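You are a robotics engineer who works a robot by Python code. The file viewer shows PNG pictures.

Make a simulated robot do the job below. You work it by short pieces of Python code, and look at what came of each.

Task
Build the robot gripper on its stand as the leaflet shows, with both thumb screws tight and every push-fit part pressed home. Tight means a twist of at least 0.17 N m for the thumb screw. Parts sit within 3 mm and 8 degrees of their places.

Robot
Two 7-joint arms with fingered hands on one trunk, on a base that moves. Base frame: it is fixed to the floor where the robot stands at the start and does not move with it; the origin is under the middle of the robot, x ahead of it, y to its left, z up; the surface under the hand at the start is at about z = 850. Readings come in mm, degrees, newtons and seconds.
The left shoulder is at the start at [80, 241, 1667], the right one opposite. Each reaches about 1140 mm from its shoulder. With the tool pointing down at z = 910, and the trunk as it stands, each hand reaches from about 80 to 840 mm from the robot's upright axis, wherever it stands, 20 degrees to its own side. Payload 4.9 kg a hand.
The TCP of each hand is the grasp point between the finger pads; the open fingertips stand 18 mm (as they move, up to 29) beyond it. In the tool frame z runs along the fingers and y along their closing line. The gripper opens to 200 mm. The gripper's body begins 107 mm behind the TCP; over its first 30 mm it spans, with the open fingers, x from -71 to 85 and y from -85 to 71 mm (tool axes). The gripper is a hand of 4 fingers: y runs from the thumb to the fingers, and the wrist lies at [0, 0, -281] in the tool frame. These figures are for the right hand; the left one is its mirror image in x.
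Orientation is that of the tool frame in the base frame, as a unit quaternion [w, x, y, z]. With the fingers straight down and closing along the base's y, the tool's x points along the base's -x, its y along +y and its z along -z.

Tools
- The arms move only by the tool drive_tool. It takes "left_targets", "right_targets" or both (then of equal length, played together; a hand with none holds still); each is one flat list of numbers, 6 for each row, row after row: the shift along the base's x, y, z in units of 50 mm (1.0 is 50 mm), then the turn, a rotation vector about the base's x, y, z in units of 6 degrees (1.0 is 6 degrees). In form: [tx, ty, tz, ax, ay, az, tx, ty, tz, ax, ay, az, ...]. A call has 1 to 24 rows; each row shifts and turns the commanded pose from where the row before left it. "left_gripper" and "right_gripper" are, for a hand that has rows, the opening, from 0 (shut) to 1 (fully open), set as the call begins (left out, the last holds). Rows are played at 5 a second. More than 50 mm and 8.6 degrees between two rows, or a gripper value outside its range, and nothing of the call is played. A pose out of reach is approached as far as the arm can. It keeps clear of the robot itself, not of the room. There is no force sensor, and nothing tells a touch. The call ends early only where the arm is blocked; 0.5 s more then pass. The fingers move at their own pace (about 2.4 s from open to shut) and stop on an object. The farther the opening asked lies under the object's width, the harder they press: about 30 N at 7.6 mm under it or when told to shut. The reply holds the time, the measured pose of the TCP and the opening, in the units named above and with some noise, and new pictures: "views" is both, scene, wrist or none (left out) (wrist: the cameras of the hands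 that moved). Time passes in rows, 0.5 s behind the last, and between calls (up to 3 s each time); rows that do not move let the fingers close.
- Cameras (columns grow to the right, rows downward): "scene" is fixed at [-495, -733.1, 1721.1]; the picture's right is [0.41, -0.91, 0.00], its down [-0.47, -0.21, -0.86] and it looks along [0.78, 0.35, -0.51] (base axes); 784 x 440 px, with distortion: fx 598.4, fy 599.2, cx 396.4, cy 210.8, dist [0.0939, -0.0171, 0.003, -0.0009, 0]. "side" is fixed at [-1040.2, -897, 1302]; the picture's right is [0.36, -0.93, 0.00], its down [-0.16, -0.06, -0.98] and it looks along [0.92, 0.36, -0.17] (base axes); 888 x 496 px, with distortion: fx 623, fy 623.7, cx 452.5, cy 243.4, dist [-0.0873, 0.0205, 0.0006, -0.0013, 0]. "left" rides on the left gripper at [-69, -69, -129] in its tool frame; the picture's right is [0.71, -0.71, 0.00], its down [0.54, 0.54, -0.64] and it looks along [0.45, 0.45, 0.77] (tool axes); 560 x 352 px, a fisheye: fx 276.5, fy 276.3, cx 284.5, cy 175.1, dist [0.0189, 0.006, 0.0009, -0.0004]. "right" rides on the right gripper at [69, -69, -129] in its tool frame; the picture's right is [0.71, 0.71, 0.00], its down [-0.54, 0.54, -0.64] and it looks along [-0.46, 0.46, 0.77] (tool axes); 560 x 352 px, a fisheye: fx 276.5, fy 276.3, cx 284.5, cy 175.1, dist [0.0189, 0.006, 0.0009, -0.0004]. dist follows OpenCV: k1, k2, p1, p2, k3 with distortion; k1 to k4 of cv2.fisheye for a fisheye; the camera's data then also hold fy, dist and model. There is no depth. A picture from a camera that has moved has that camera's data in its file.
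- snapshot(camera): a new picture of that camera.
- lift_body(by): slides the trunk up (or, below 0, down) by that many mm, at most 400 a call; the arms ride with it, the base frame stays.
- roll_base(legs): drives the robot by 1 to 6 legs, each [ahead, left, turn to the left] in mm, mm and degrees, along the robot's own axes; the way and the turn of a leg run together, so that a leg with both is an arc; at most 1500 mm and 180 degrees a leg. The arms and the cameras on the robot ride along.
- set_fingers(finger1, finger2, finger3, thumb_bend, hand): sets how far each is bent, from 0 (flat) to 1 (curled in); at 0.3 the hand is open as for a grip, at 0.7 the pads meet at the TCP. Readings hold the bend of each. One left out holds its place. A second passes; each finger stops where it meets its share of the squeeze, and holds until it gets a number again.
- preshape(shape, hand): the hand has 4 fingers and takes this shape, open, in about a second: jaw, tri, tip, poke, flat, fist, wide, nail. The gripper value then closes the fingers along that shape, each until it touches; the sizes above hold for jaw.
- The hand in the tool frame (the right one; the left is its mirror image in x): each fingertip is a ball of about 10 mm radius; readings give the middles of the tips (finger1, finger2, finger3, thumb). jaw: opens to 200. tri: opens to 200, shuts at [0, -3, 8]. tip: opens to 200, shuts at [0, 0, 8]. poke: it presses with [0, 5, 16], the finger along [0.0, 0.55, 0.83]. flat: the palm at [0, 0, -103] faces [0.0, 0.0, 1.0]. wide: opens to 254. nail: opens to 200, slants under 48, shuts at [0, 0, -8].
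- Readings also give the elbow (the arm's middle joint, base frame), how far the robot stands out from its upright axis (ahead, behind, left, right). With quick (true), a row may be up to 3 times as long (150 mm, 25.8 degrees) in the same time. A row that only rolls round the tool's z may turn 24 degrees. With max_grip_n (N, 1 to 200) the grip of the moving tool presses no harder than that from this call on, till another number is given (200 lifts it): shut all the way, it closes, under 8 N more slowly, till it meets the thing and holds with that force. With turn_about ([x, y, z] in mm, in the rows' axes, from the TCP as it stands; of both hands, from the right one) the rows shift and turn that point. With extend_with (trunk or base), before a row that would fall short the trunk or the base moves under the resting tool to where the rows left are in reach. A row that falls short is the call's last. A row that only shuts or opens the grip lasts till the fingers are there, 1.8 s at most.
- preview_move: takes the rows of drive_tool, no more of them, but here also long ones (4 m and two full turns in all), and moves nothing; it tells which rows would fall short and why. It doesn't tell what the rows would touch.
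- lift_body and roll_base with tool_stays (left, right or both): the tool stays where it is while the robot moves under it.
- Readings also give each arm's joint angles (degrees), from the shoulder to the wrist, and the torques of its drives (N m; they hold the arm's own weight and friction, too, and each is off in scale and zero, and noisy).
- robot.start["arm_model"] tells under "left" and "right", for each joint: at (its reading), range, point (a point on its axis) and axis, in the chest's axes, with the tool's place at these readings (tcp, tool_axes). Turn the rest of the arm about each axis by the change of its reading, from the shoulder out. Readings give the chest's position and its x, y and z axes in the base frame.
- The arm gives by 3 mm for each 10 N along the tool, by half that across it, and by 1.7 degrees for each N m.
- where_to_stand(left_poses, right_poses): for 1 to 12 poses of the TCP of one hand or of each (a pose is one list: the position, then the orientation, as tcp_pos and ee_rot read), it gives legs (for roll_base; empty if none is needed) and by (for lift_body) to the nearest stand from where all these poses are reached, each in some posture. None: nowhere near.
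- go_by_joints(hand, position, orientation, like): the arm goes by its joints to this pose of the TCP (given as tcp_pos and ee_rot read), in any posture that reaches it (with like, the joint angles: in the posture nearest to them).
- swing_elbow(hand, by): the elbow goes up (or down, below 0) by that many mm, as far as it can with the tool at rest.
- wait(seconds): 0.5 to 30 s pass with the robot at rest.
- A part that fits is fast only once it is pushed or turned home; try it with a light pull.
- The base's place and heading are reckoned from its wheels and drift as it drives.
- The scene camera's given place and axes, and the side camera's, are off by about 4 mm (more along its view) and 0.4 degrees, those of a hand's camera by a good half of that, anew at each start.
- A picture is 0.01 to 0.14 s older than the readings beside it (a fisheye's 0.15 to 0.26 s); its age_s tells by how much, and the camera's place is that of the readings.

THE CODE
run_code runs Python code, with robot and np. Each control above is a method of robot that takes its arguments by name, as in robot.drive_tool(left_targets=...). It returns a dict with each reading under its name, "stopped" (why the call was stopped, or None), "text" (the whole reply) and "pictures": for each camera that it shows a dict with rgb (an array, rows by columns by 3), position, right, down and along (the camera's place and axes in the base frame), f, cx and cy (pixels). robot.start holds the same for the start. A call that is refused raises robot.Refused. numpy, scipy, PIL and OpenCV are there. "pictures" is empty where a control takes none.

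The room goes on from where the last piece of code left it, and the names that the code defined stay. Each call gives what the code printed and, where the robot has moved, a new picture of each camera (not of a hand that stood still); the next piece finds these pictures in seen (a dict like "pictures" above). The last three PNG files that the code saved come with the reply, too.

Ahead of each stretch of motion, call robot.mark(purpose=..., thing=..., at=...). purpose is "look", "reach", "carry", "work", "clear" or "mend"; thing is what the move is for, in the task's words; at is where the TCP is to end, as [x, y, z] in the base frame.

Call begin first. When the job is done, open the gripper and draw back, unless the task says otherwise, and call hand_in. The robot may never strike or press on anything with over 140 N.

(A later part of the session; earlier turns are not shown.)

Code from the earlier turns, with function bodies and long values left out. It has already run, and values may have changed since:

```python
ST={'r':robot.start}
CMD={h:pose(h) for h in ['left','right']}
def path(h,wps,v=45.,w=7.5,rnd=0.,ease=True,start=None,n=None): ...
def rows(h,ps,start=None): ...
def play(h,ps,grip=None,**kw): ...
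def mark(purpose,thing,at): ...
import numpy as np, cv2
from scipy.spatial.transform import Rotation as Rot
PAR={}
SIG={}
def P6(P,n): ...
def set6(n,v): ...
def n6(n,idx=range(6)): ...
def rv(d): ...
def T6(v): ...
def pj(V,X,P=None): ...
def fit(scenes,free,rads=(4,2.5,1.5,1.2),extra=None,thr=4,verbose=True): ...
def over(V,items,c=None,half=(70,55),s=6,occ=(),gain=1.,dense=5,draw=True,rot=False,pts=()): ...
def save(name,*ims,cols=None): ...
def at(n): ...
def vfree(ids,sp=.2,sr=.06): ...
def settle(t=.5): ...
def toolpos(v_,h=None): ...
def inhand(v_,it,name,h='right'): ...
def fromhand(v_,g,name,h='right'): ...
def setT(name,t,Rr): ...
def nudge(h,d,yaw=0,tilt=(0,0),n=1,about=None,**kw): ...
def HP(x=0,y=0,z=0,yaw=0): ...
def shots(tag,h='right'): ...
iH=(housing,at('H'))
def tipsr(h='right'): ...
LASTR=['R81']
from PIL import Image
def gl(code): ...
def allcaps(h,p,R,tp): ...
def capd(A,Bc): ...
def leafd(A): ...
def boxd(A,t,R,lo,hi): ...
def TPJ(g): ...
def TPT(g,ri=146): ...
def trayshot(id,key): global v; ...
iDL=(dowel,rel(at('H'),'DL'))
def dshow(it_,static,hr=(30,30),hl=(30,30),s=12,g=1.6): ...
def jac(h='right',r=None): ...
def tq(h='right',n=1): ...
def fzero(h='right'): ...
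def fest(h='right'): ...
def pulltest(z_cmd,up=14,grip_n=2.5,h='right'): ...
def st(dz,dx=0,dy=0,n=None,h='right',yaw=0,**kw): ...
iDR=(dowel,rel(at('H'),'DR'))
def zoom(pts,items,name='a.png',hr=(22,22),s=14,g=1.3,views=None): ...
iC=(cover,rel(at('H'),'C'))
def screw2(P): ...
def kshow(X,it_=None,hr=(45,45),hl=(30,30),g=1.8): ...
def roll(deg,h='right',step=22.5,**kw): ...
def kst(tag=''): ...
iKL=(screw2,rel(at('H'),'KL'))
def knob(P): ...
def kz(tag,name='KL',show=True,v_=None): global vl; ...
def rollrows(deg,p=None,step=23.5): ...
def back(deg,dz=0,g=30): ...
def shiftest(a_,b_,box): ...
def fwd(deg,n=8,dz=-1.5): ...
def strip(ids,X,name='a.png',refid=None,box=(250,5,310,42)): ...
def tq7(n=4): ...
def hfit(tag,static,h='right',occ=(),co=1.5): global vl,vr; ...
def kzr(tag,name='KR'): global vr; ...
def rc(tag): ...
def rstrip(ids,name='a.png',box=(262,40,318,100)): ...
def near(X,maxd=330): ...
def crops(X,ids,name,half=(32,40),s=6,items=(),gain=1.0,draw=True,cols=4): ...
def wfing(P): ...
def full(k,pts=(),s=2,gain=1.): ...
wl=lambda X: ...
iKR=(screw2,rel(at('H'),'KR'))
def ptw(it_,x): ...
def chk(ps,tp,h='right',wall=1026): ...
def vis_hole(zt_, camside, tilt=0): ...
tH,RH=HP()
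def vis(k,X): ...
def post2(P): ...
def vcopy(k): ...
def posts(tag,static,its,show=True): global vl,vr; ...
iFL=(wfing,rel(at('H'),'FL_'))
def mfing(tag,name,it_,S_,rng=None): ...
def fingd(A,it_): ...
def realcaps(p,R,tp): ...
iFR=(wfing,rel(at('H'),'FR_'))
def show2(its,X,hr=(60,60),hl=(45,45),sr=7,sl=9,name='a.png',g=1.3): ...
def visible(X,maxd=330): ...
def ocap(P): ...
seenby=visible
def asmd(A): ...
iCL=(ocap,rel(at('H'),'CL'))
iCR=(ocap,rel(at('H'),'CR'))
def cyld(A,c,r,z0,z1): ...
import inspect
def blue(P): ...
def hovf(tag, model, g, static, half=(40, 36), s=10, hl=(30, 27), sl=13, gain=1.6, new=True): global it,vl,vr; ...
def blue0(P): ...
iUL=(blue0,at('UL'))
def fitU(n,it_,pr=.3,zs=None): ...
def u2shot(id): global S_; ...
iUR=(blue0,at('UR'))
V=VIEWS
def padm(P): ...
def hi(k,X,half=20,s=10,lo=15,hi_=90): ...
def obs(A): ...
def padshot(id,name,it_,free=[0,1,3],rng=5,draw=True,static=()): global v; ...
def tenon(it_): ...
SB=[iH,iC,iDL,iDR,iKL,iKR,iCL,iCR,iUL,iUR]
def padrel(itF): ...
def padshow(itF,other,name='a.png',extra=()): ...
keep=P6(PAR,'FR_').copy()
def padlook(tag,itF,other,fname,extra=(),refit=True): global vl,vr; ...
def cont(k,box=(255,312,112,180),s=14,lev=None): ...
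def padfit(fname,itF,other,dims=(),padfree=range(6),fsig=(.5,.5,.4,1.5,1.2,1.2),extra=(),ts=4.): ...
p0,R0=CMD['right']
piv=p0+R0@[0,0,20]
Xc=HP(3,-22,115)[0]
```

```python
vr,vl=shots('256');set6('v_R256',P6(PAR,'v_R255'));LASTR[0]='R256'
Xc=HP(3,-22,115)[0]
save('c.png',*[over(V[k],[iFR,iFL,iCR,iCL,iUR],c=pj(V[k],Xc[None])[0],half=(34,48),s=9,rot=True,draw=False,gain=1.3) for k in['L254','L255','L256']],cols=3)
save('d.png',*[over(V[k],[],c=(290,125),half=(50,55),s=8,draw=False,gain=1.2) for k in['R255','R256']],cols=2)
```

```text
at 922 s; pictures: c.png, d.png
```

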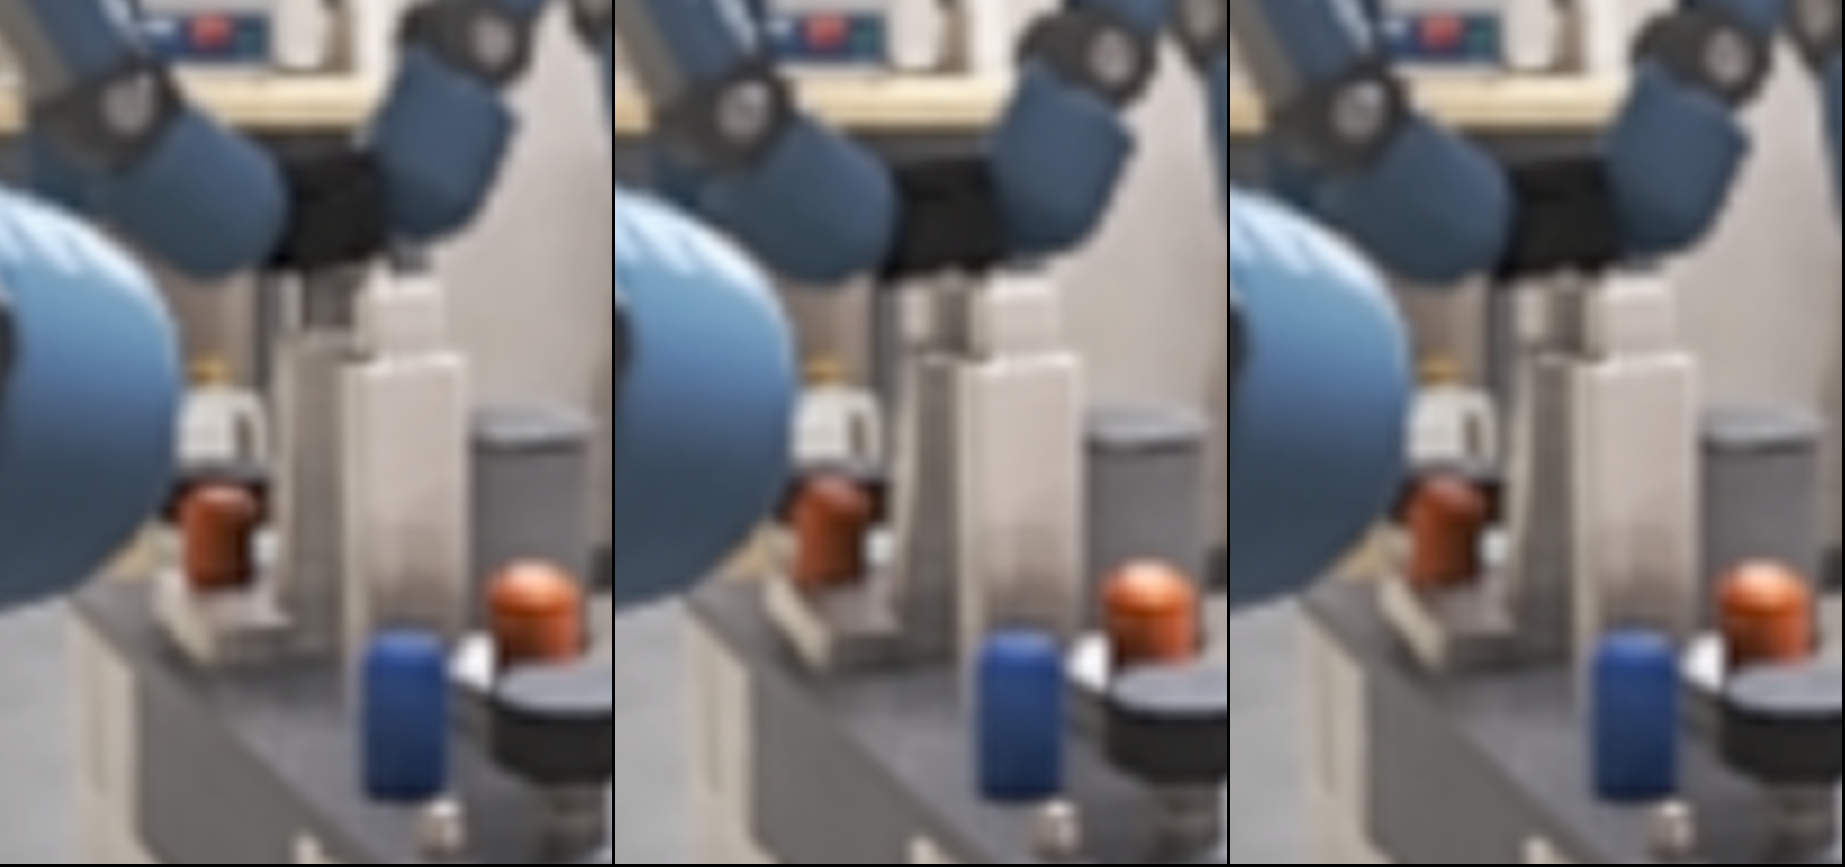

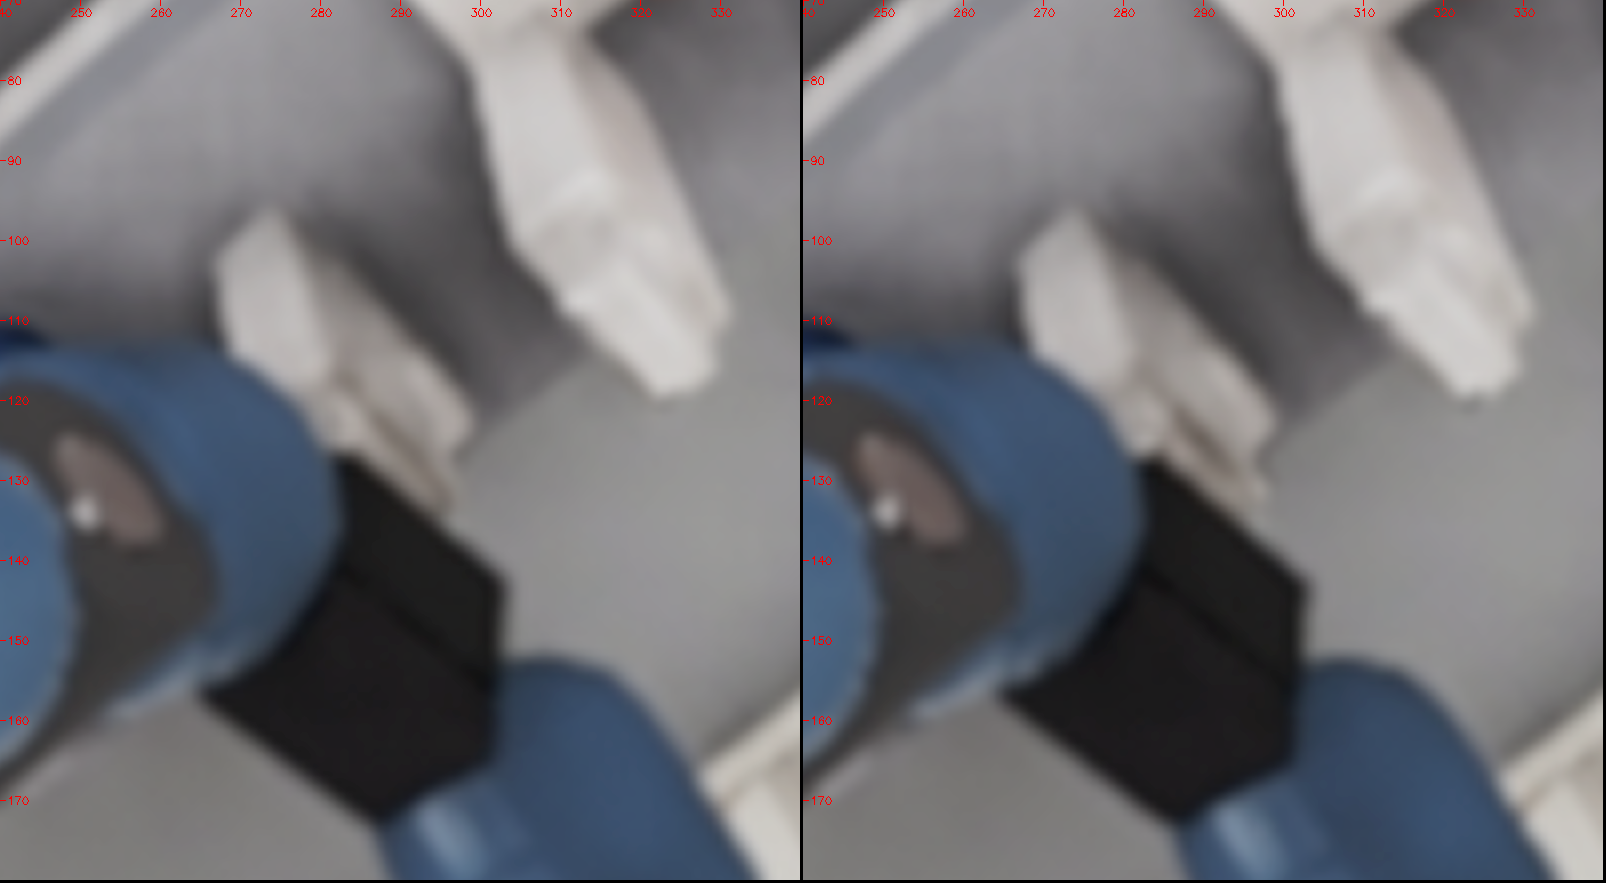

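```python
print([k for k in PAR if k.endswith('.0') and k[0]=='C'],P6(PAR,'FR_'),inspect.getclosurevars(iCR[1]).nonlocals)
nCR=list(inspect.getclosurevars(iCR[1]).nonlocals.values())[-1]
FR0=np.array([13.6,-36.9,76.9,181.8,0,0]);print(keep)
SB2=[iH,iC,iDL,iDR,iKL,iKR,iCL,iUL,iUR,iFL]
it=(padm,at('X'))
fit([(vr,SB2,[it,iFR]),(vl,SB2,[it,iFR])],vfree(['R256','L256'],1.5,.3),rads=(3.5,2,1.3),verbose=False)
best=None
set6('FR_',keep)
def tiltF(base,rx,ry,piv=(13.6,-30.2,77.)):
    t,R=T6(base);dR=rv([rx,ry,0]);setT('FR_',np.array(piv)+dR@(t-piv),dR@R)
tiltF(keep,-5,-1)
for i,s_ in enumerate((1,1,1,3,3,3)): SIG['FR_.%d'%i]=(PAR['FR_.%d'%i],s_)
fit([(vr,[iFR],[it,iFL]),(vl,[iFR],[it,iFL,iUL,iCR])],n6('FR_'),rads=(3.5,2.5,1.5,1.2),thr=3,verbose=False)
for n in n6('FR_'): SIG.pop(n,None)
print(P6(PAR,'FR_'));padrel(iFR)
save('c.png',over(vl,[iFR,iCR,it],c=pj(vl,Xc[None])[0],half=(34,48),s=9,rot=True,gain=1.3),over(V['L245'],[iCR],c=pj(vl,Xc[None])[0],half=(34,48),s=9,rot=True,gain=1.3),over(vr,[iFR,it],c=(290,130),half=(36,48),s=9,gain=1.3),cols=3)
```

```text
['C0.0', 'C.0', 'CL.0', 'CR.0'] [ 14.07 -36.56  77.48 180.61  -1.39   1.15] {'base': <function at.<locals>.<lambda> at 0x7f3266f02c00>, 'n': 'CR'}
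[ 13.65 -36.92  76.95 182.24  -1.12   0.43]
[  13.77  -36.93   78.28 -180.19   -6.62   -0.83]
tenon [ -0.28 -10.14 143.86] [-6.62 -0.84 -0.19] | pad [  1.6  -12.52 142.42   3.    13.02   5.38] | pad-tenon [ 1.89 -2.38 -1.43] [19.94  5.4   2.98]
at 922 s; pictures: c.png
```

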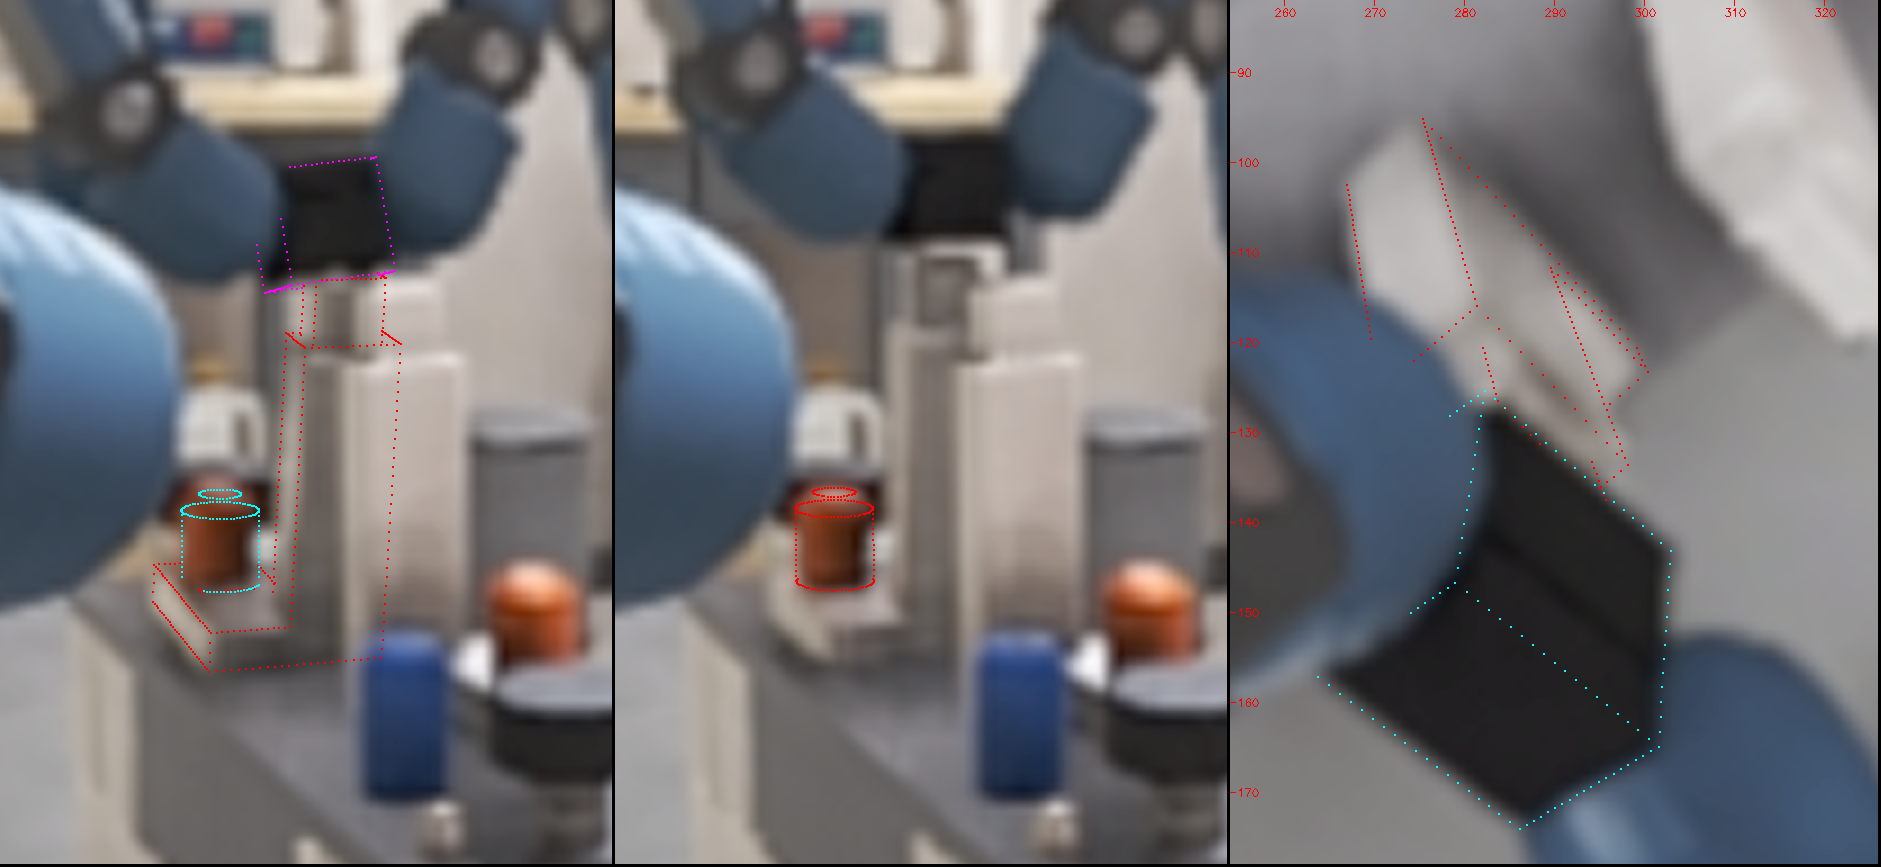

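```python
cur=P6(PAR,'FR_').copy();set6('FR_',keep)
cR,_=tenon(iFR);cL,_=tenon(iFL)
print(seenby(cR,135),seenby(cL,135))
def zoomc(k,X,half=26,s=8,lo=None):
    v_=V[k];c=pj(v_,np.array([X],float))[0];im=v_['rgb'].astype(np.float32)
    M=np.array([[1/s,0,c[0]-half],[0,1/s,c[1]-half]],np.float32)
    o=cv2.warpAffine(im,M,(2*half*s,2*half*s),flags=cv2.INTER_CUBIC|cv2.WARP_INVERSE_MAP)
    q=o[half*s-10*s:half*s+10*s,half*s-10*s:half*s+10*s];a,b=np.percentile(q,1)-25,np.percentile(q,99)+10
    o=(np.clip((o-a)/(b-a),0,1)*255).astype(np.uint8).copy();cv2.putText(o,k,(5,20),0,.7,(255,0,0),2);return o
kr=[k for d,k in seenby(cR,135) if int(k[1:])>=196][:8];kl=[k for d,k in seenby(cL,135) if int(k[1:])>=196][:8]
rows_=[np.hstack([zoomc(k,c-[0,0,3],28,8) for k in (ks*4)[i:i+4]]) for ks,c in((kr,cR),(kl,cL)) for i in(0,4)]
Image.fromarray(np.vstack(rows_)).save('c.png')
set6('FR_',cur)
```

```text
[(68, 'R42'), (70, 'R40'), (70, 'R41'), (72, 'R39'), (74, 'R38'), (76, 'R37'), (78, 'R36'), (79, 'R117'), (82, 'R116'), (85, 'R119'), (89, 'R121'), (89, 'R145'), (92, 'R118'), (92, 'R120'), (92, 'R163'), (92, 'R164'), (93, 'R115'), (93, 'R165'), (94, 'R166'), (96, 'R62'), (99, 'R61'), (100, 'R56'), (101, 'R58'), (101, 'R60'), (101, 'R66'), (103, 'R156'), (104, 'R59'), (107, 'R65'), (108, 'R239'), (112, 'R238'), (112, 'R240'), (115, 'R237'), (116, 'R236'), (117, 'R208'), (117, 'R97'), (118, 'R210'), (123, 'R102'), (123, 'R211'), (125, 'R206'), (125, 'R45'), (127, 'R207'), (128, 'R235'), (128, 'R26'), (131, 'R134'), (132, 'R209'), (132, 'R85'), (133, 'R157'), (135, 'R9')] [(79, 'R117'), (80, 'R54'), (80, 'R55'), (81, 'R64'), (82, 'R116'), (83, 'R62'), (83, 'R63'), (84, 'R67'), (85, 'R119'), (86, 'R53'), (86, 'R57'), (86, 'R61'), (87, 'R58'), (88, 'R56'), (88, 'R60'), (88, 'R66'), (89,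 'R121'), (89, 'R59'), (90, 'R98'), (91, 'R118'), (91, 'R145'), (91, 'R99'), (92, 'R101'), (92, 'R115'), (92, 'R120'), (93, 'R39'), (93, 'R51'), (93, 'R52'), (94, 'R100'), (94, 'R38'), (94, 'R97'), (95, 'R239'), (96, 'R37'), (96, 'R65'), (98, 'R25'), (98, 'R36'), (99, 'R238'), (99, 'R240'), (100, 'R137'), (100, 'R22'), (101, 'R136'), (101, 'R81'), (102, 'R21'), (102, 'R237'), (103, 'R236'), (104, 'R102'), (104, 'R135'), (106, 'R124'), (108, 'R126'), (110, 'R26'), (111, 'R134'), (113, 'R162'), (113, 'R85'), (114, 'R106'), (114, 'R107'), (114, 'R123'), (114, 'R125'), (115, 'R235'), (118, 'R208'), (119, 'R133'), (119, 'R210'), (122, 'R160'), (124, 'R110'), (124, 'R132'), (124, 'R211'), (125, 'R131'), (125, 'R161'), (125, 'R206'), (125, 'R43'), (125, 'R44'), (127, 'R207'), (132, 'R209'), (134, 'R9')]
at 922 s; pictures: c.png
```

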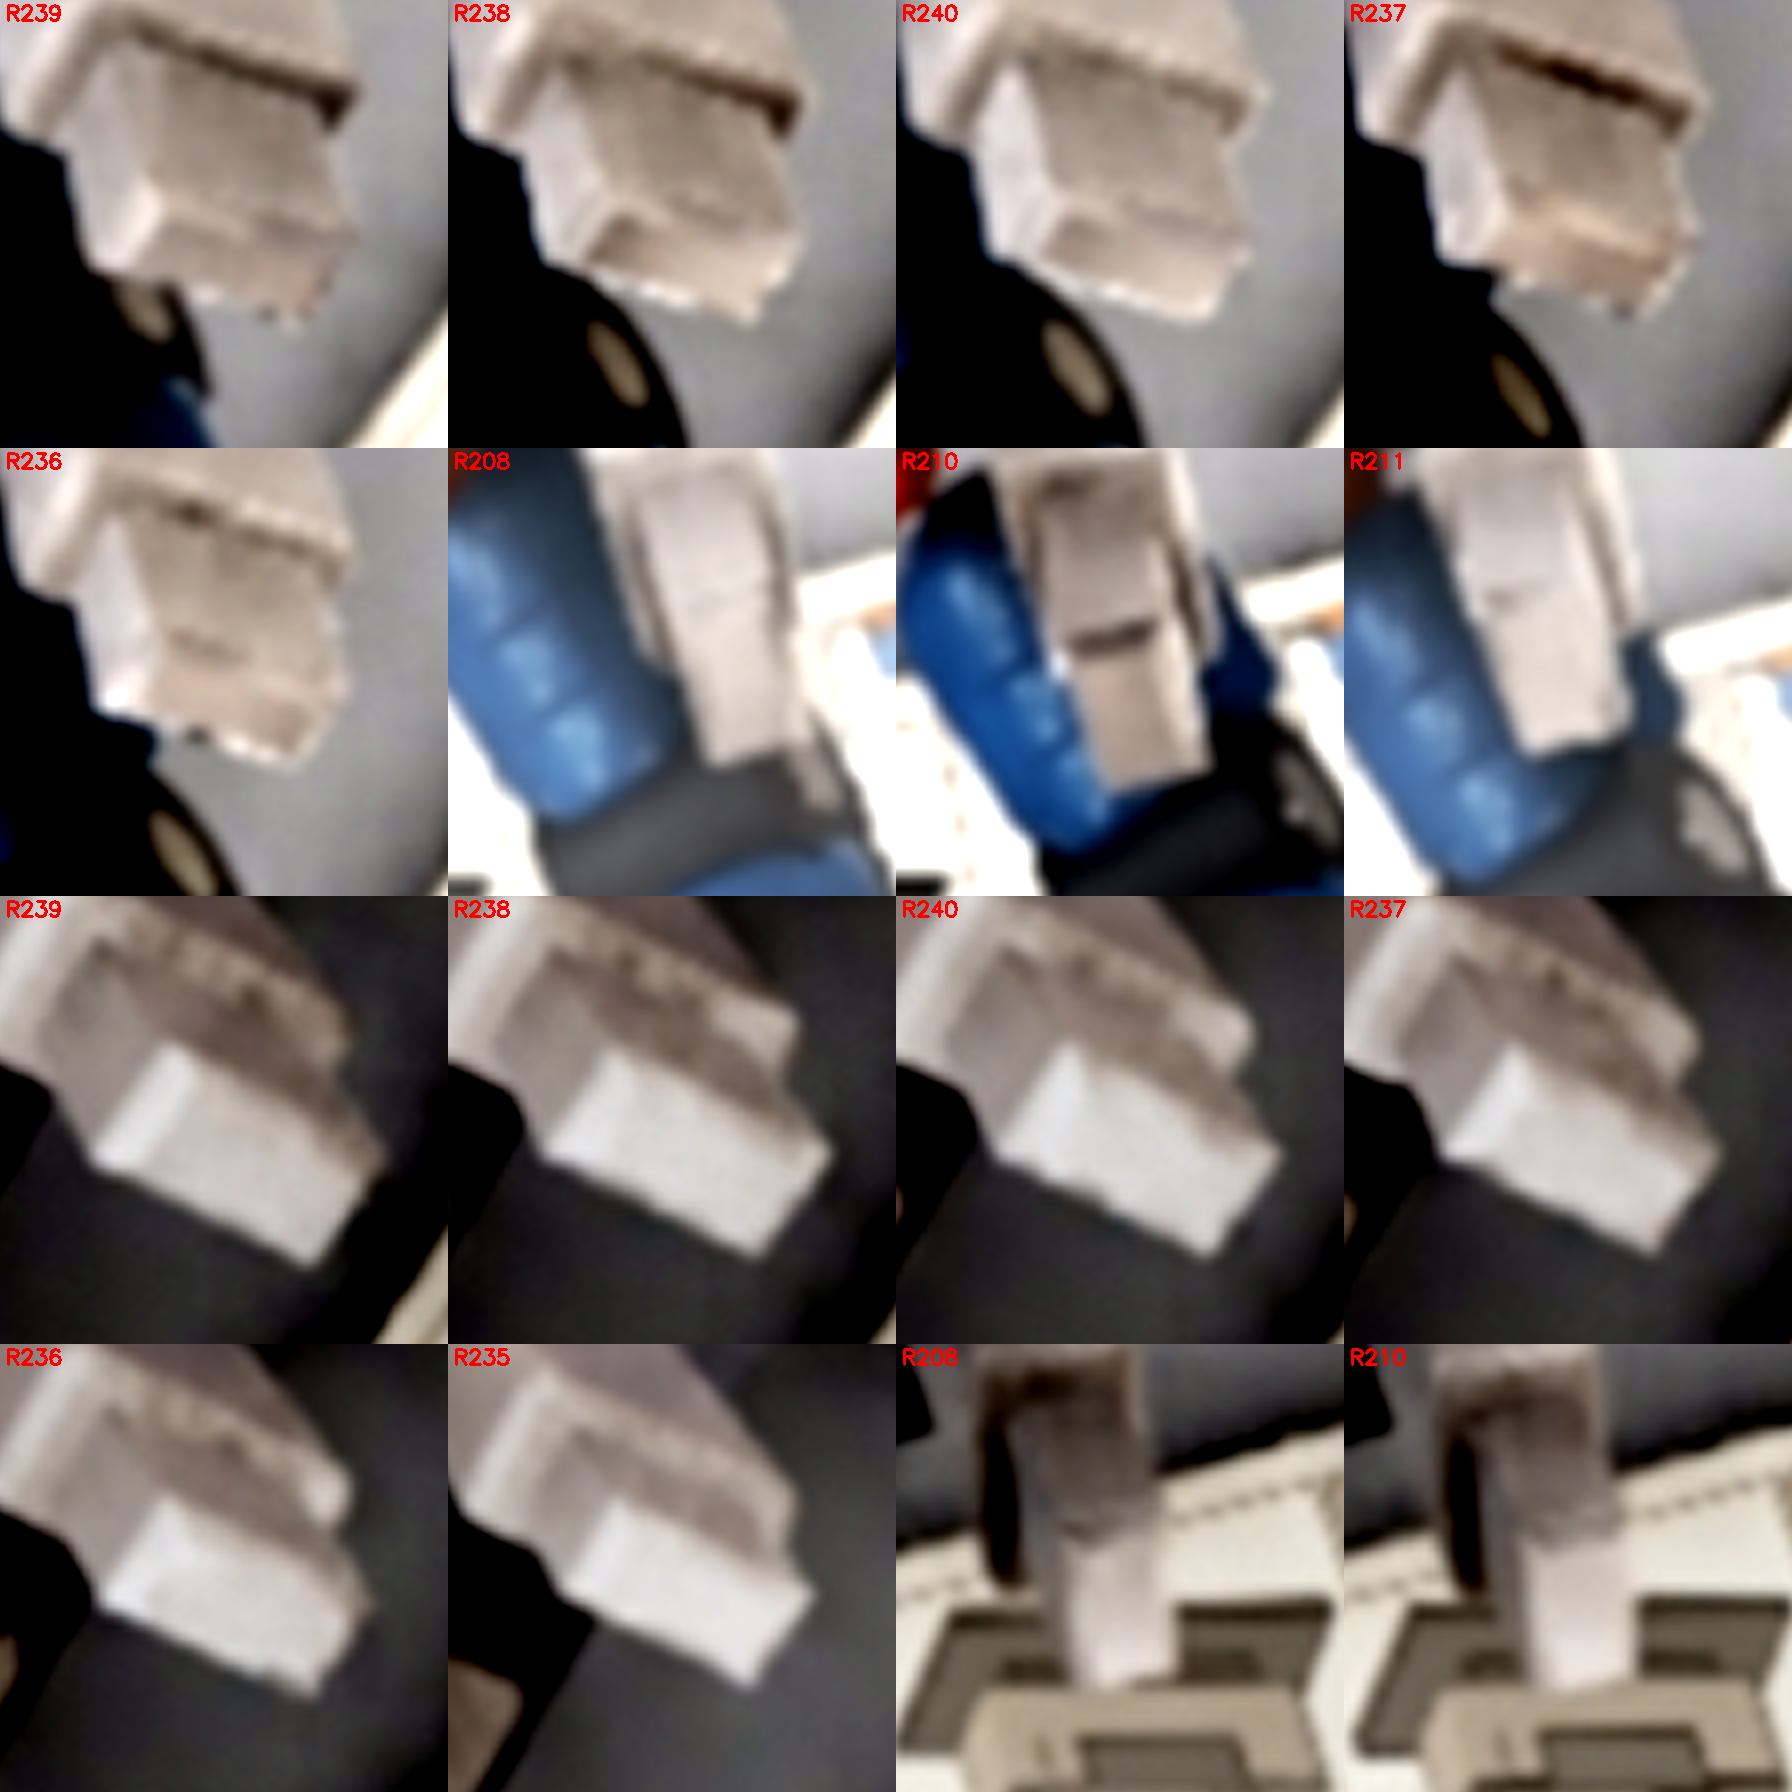

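```python
it=(padm,at('X'))
for i in(4,5): SIG['X.%d'%i]=(PAR['X.%d'%i],4)
fit([(vr,[it],[iFR,iFL]),(vl,[it],[iFR,iFL])],n6('X'),rads=(2,1.5,1.2),thr=3,verbose=False)
for n in n6('X'): SIG.pop(n,None)
c,RT=padrel(iFR);inhand(vr,it,'gP')
t,Rp=T6(P6(PAR,'X'));p0,R0=CMD['right'];pt=toolpos(vr)[0];off=pt-p0
dR=RT@Rp.T;tgtp=c+RT[:,2]*6
p1=tgtp+dR@(pt-t)-np.array([0.3,2.6,-4])
up=[(p0+[0,0,3],R0),(p0+[0,.5,7],R0)]
ps=path('right',[(p1,dR@R0)],v=12,w=5.5,start=up[-1],ease=False)
tp=ST['r']['right_fingertips'];print(np.degrees(Rot.from_matrix(dR).as_rotvec()),p1-p0,len(ps))
chk(ps+[(p1-RT[:,2]*20,dR@R0)],tp)
print({k:round(float(x),1) for k,x in obs(allcaps('right',p1+off-RT[:,2]*19,dR@R0,tp)).items()})
print(robot.preview_move(right_targets=rows('right',up+ps+[(p1-RT[:,2]*25,dR@R0)]))['text'][:60])
```

```text
tenon [ -0.28 -10.14 143.86] [-6.62 -0.84 -0.19] | pad [  1.5  -12.16 142.89   2.59  13.23   5.2 ] | pad-tenon [ 1.78 -2.02 -0.97] [20.13  5.23  2.58]
gP [  0.2    2.37 -19.59  -1.25   9.62   2.14]
[-20.13  -5.23  -2.58] [-3.51  9.56  7.58] 4
clear leaflet 181 wall 419 other hand 122
{'kL': 9.6, 'kR': 63.2, 'cL': 46.8, 'cR': 38.0, 'uL': 40.8, 'uR': 45.7, 'fL': 13.2, 'fR': -0.5, 'cov': 31.3, 'std': 123.4}
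every row is in reach
right fingertips at the last pose, as
at 922 s; pictures: scene, side
```

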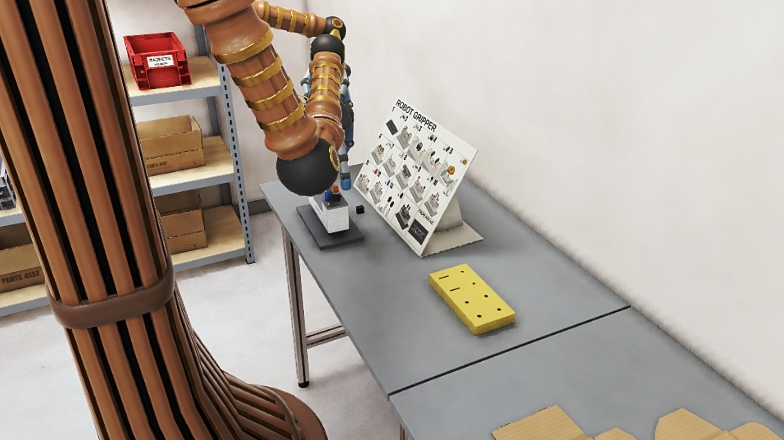

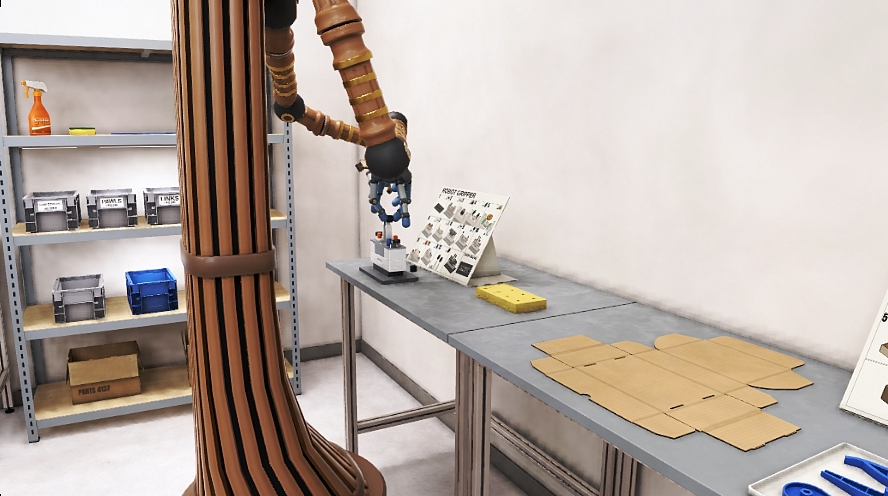

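```python
mark('mend','black pad',p1)
half=Rot.from_rotvec(Rot.from_matrix(dR).as_rotvec()*.45).as_matrix()
play('right',up+[(t+[0,1,8]+half@(p0-t),half@R0)]);settle();tipsr()
def padlook(tag,itF,other,fname,extra=(),refit=True,fsig=(.5,.5,.5,1.,1.5,1.5),ts=4.,SBs=None):
    global vr,vl,SB
    if tag is not None:
        vr,vl=shots(tag);set6('v_'+vr['id'],P6(PAR,'v_'+LASTR[0])*[0,0,0,0,0,1]);LASTR[0]=vr['id']
    it_=(padm,at('X'));fromhand(vr,'gP','X');vf=vfree([vr['id'],vl['id']],1.5,.3)
    fit([(vr,SB+[other]+list(extra),[it_,itF]),(vl,SB+[other]+list(extra),[it_,itF])],vf,rads=(3.5,2,1.3),verbose=False);fromhand(vr,'gP','X')
    print('held: ',end='');padrel(itF);print('tool-cmd',toolpos(vr)[0]-CMD['right'][0],'tool',(toolpos(vr)[0]-tH)@RH)
    if refit:
        print('fit:  ',end='');padfit(fname,itF,other,fsig=fsig,extra=extra,ts=ts);inhand(vr,it_,'gP2')
    padshow(itF,other,extra=extra)
SB=[iH,iC,iDL,iDR,iKL,iKR,iCL,iUL,iUR]
padlook('257',iFR,iFL,'FR_')
save('c.png',*[over(V[k],[iFR,iCR],c=pj(V[k],Xc[None])[0],half=(34,48),s=9,rot=True,draw=d,gain=1.3) for k,d in[('L256',False),('L257',False),('L257',True)]],cols=3)
```

```text
Traceback (most recent call last):
  File "code403", line 4, in <module>
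    play('right',up+[(t+[0,1,8]+half@(p0-t),half@R0)]);settle();tipsr()
    ~~~~^^^^^^^^^^^^^^^^^^^^^^^^^^^^^^^^^^^^^^^^^^^^^^
  File "code4", line 47, in play
    r=robot.drive_tool(**a,**kw);ST['r']=r;CMD[h]=ch[-1]
Refused: row 3 steps farther than a row can; nothing moved
at 922 s; pictures: scene, side
```

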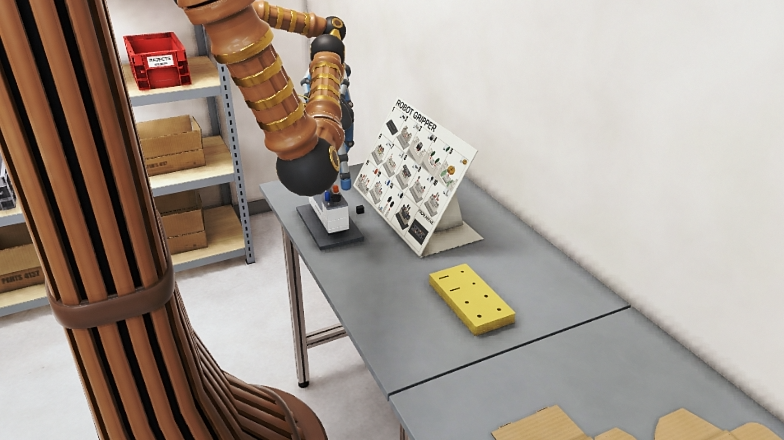

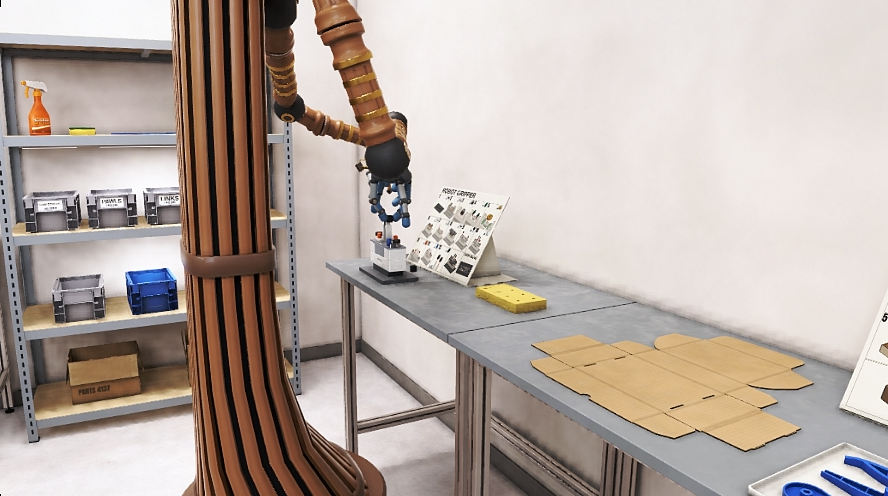

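```python
half=Rot.from_rotvec(Rot.from_matrix(dR).as_rotvec()*.4).as_matrix()
ps=path('right',[(t+[0,1,8.5]+half@(p0-t),half@R0)],v=12,w=4.5,start=up[-1],ease=False)
play('right',up+ps);settle();tipsr()
def padlook(tag,itF,other,fname,extra=(),refit=True,fsig=(.5,.5,.5,1.,1.5,1.5),ts=4.):
    global vr,vl
    if tag is not None:
        vr,vl=shots(tag);set6('v_'+vr['id'],P6(PAR,'v_'+LASTR[0])*[0,0,0,0,0,1]);LASTR[0]=vr['id']
    it_=(padm,at('X'));fromhand(vr,'gP','X');vf=vfree([vr['id'],vl['id']],1.5,.3)
    fit([(vr,SB+[other]+list(extra),[it_,itF]),(vl,SB+[other]+list(extra),[it_,itF])],vf,rads=(3.5,2,1.3),verbose=False);fromhand(vr,'gP','X')
    print('held: ',end='');padrel(itF);print('tool-cmd',toolpos(vr)[0]-CMD['right'][0],'tool',(toolpos(vr)[0]-tH)@RH)
    if refit:
        print('fit:  ',end='');padfit(fname,itF,other,fsig=fsig,extra=extra,ts=ts);inhand(vr,it_,'gP2')
    padshow(itF,other,extra=extra)
SB=[iH,iC,iDL,iDR,iKL,iKR,iCL,iUL,iUR]
padlook('257',iFR,iFL,'FR_')
save('c.png',*[over(V[k],[iFR,iCR],c=pj(V[k],Xc[None])[0],half=(34,48),s=9,rot=True,draw=d,gain=1.3) for k,d in[('L256',False),('L257',False),('L257',True)]],cols=3)
```

```text
[[115.7, -0.3, 6.3], [-1.6, 15.6, 7.0], [-116.5, 0.3, 6.1], [0.7, -16.1, 7.8]] [0.26, 0.68, 0.26, 0.68] 13.8
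held: tenon [ -0.28 -10.14 143.86] [-6.62 -0.84 -0.19] | pad [  1.5  -11.42 149.7    1.77   5.48   3.01] | pad-tenon [ 1.79 -1.28  5.84] [12.25  3.47  1.82]
tool-cmd [ 0.68  1.65 -5.4 ] tool [  1.55 -12.41 169.41]
fit:  tenon [ -0.62 -10.8  143.63] [-6.4  -1.19 -0.18] | pad [  0.78 -12.66 149.88   1.04   0.9    0.74] | pad-tenon [ 1.4  -1.87  6.25] [7.36 1.74 1.18]
gP2 [ -0.58   1.34 -19.93  -2.16   4.91   0.09]
at 925 s; pictures: scene, right, side, a.png, c.png
```

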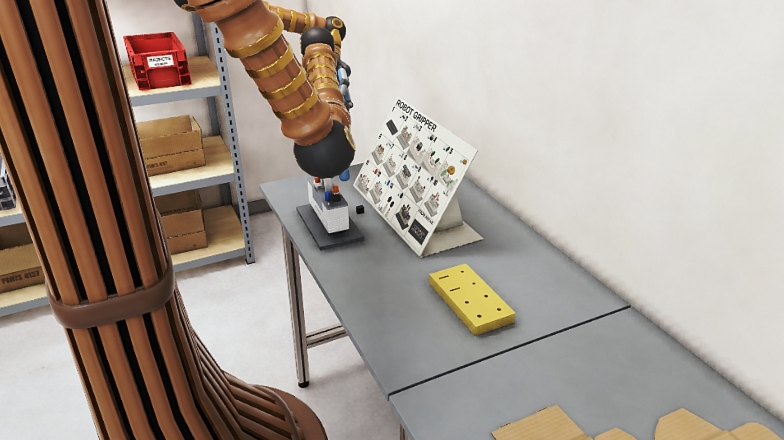

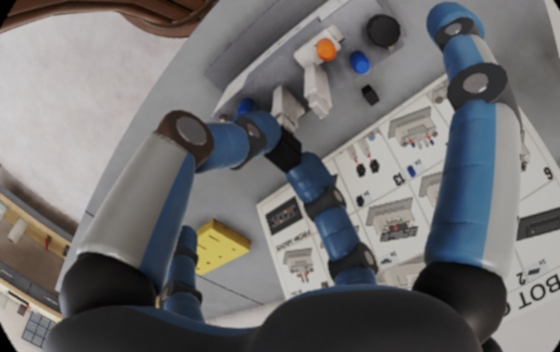

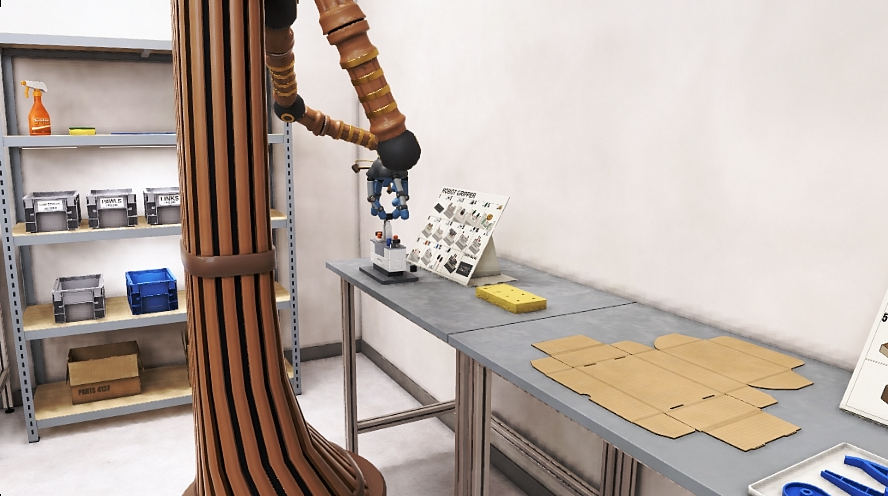

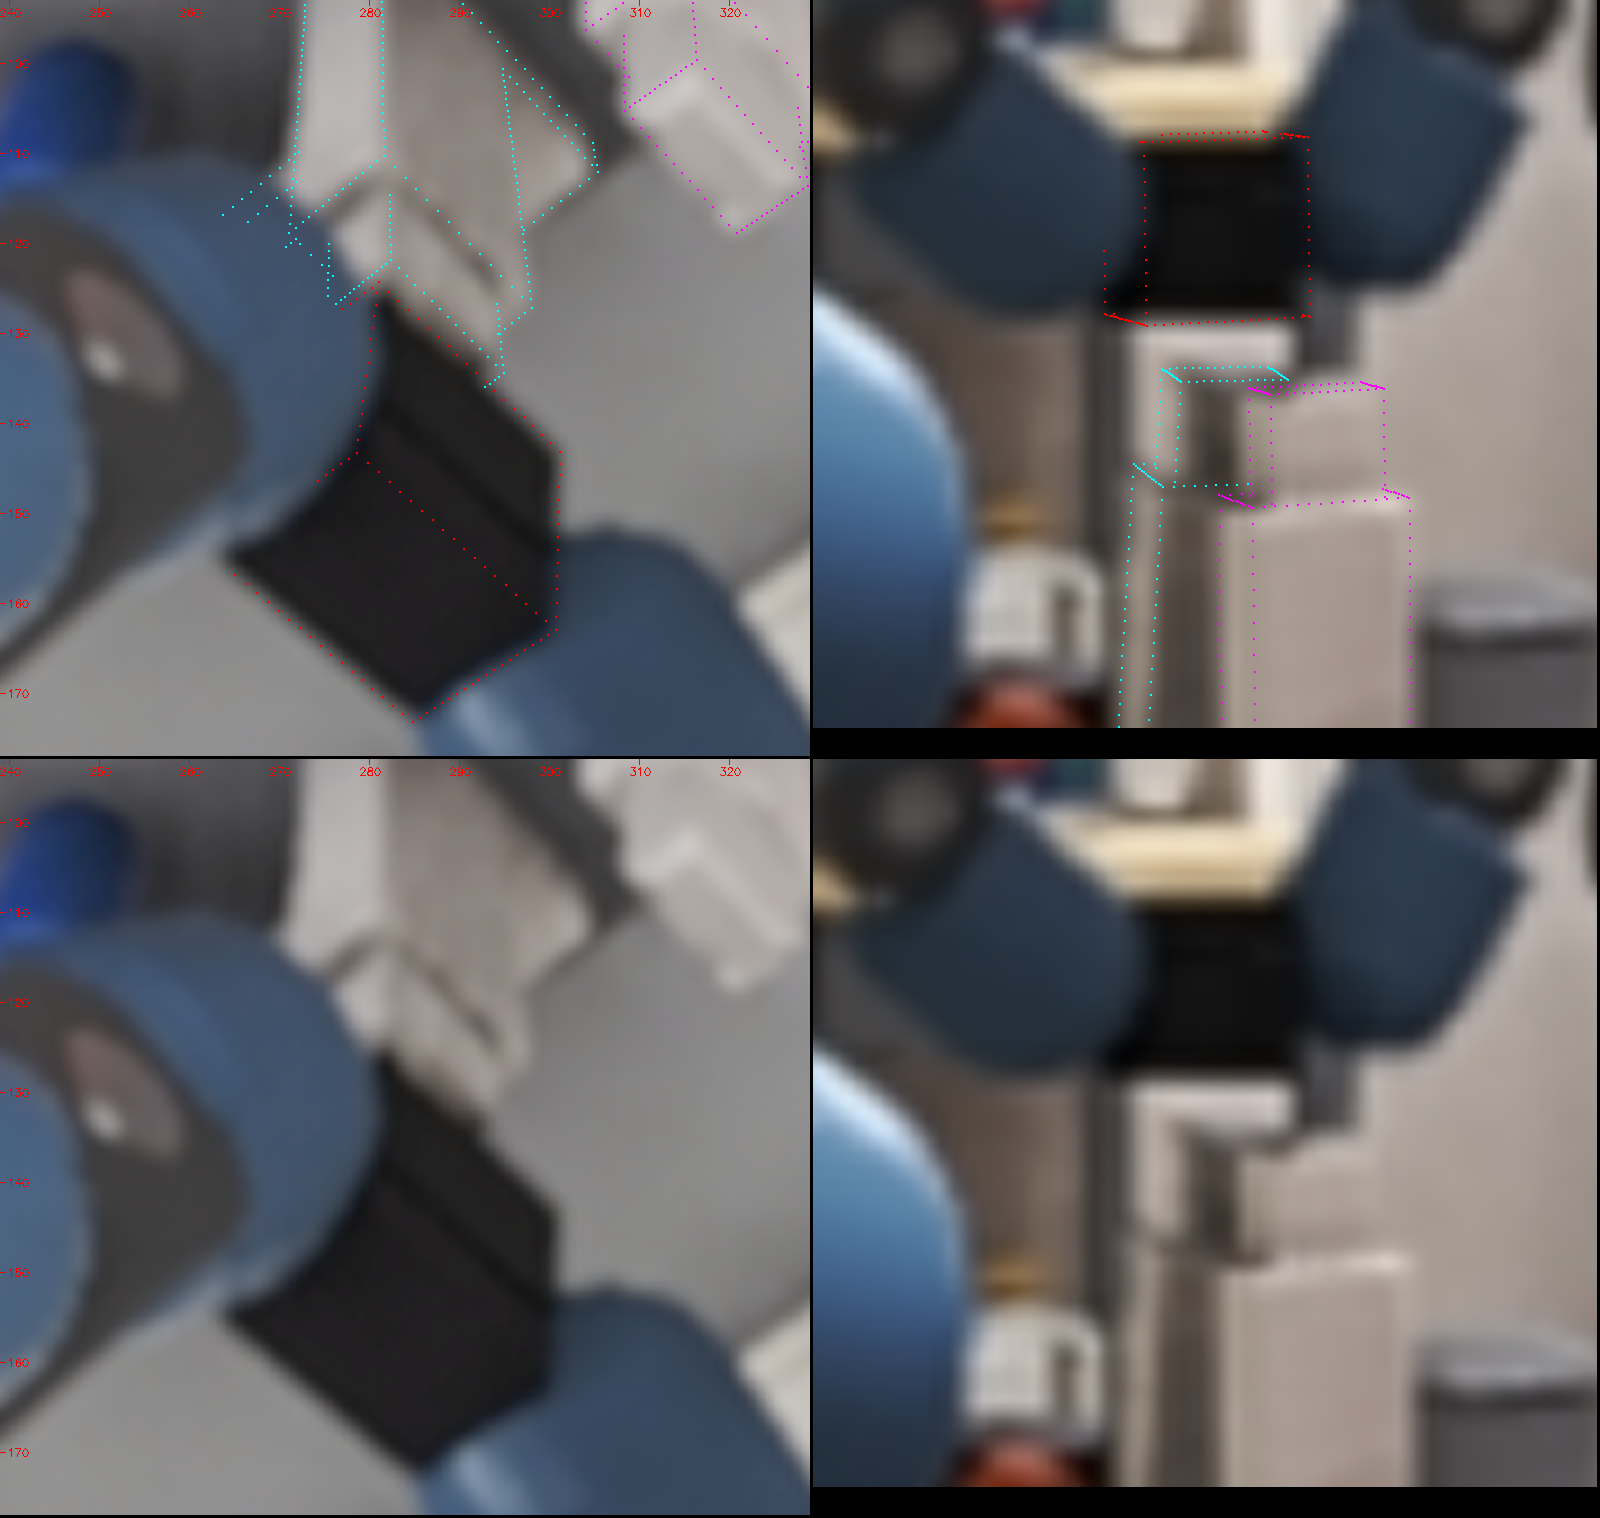

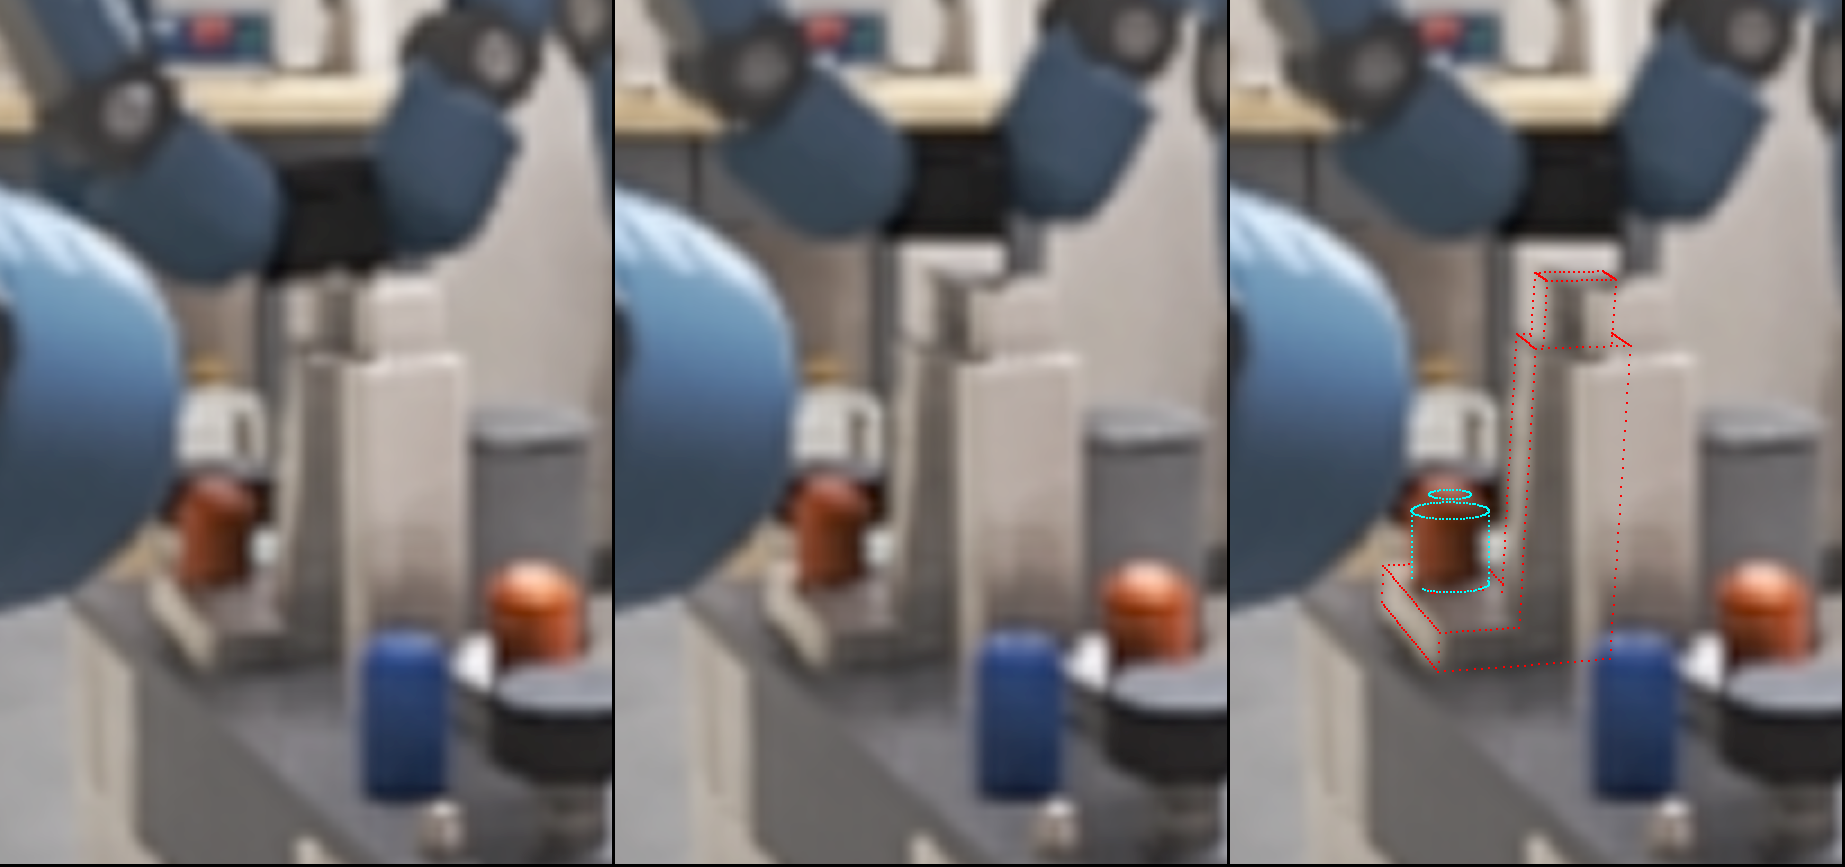

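```python
set6('gP',P6(PAR,'gP2'))
def align(itF,gap,gain=1.,k=(1,1,1)):
    c,RT=tenon(itF);t,Rp=T6(P6(PAR,'X'))
    if RT[:,0]@Rp[:,0]<0: RT=RT@rv([0,0,180])
    w_=np.degrees(Rot.from_matrix(RT@Rp.T).as_rotvec())*gain;dR=rv(w_);d=(c+RT[:,2]*gap-t)*k
    p0,R0=CMD['right'];pt=toolpos(vr)[0];print('align',d.round(2),w_.round(2))
    return (p0+d+(dR-np.eye(3))@(pt-t),dR@R0)
w=align(iFR,3.0)
play('right',path('right',[w],v=5,w=4,ease=False));settle();tipsr()
padlook('258',iFR,iFL,'FR_',ts=2.)
```

```text
align [-1.39  2.25 -3.27] [-7.36 -1.74 -1.18]
[[115.7, -0.3, 6.3], [0.1, 16.2, 7.6], [-116.5, 0.3, 6.1], [0.7, -16.1, 7.8]] [0.26, 0.68, 0.26, 0.68] 13.8
held: tenon [ -0.62 -10.8  143.63] [-6.4  -1.19 -0.18] | pad [ -0.96 -10.54 146.26  -0.28  -6.75  -1.34] | pad-tenon [-0.35  0.26  2.63] [-0.34 -0.16 -0.09]
tool-cmd [ 0.35  1.54 -5.33] tool [ -0.89  -7.8  166.05]
fit:  tenon [ -1.02 -11.05 143.97] [-6.1  -1.55  0.22] | pad [ -0.9  -11.2  146.33   0.25  -7.38  -1.19] | pad-tenon [ 0.12 -0.15  2.36] [-1.27  0.41 -0.01]
gP2 [ -0.45   1.1  -20.22  -1.71   4.07   0.28]
at 926 s; pictures: scene, right, side, a.png
```

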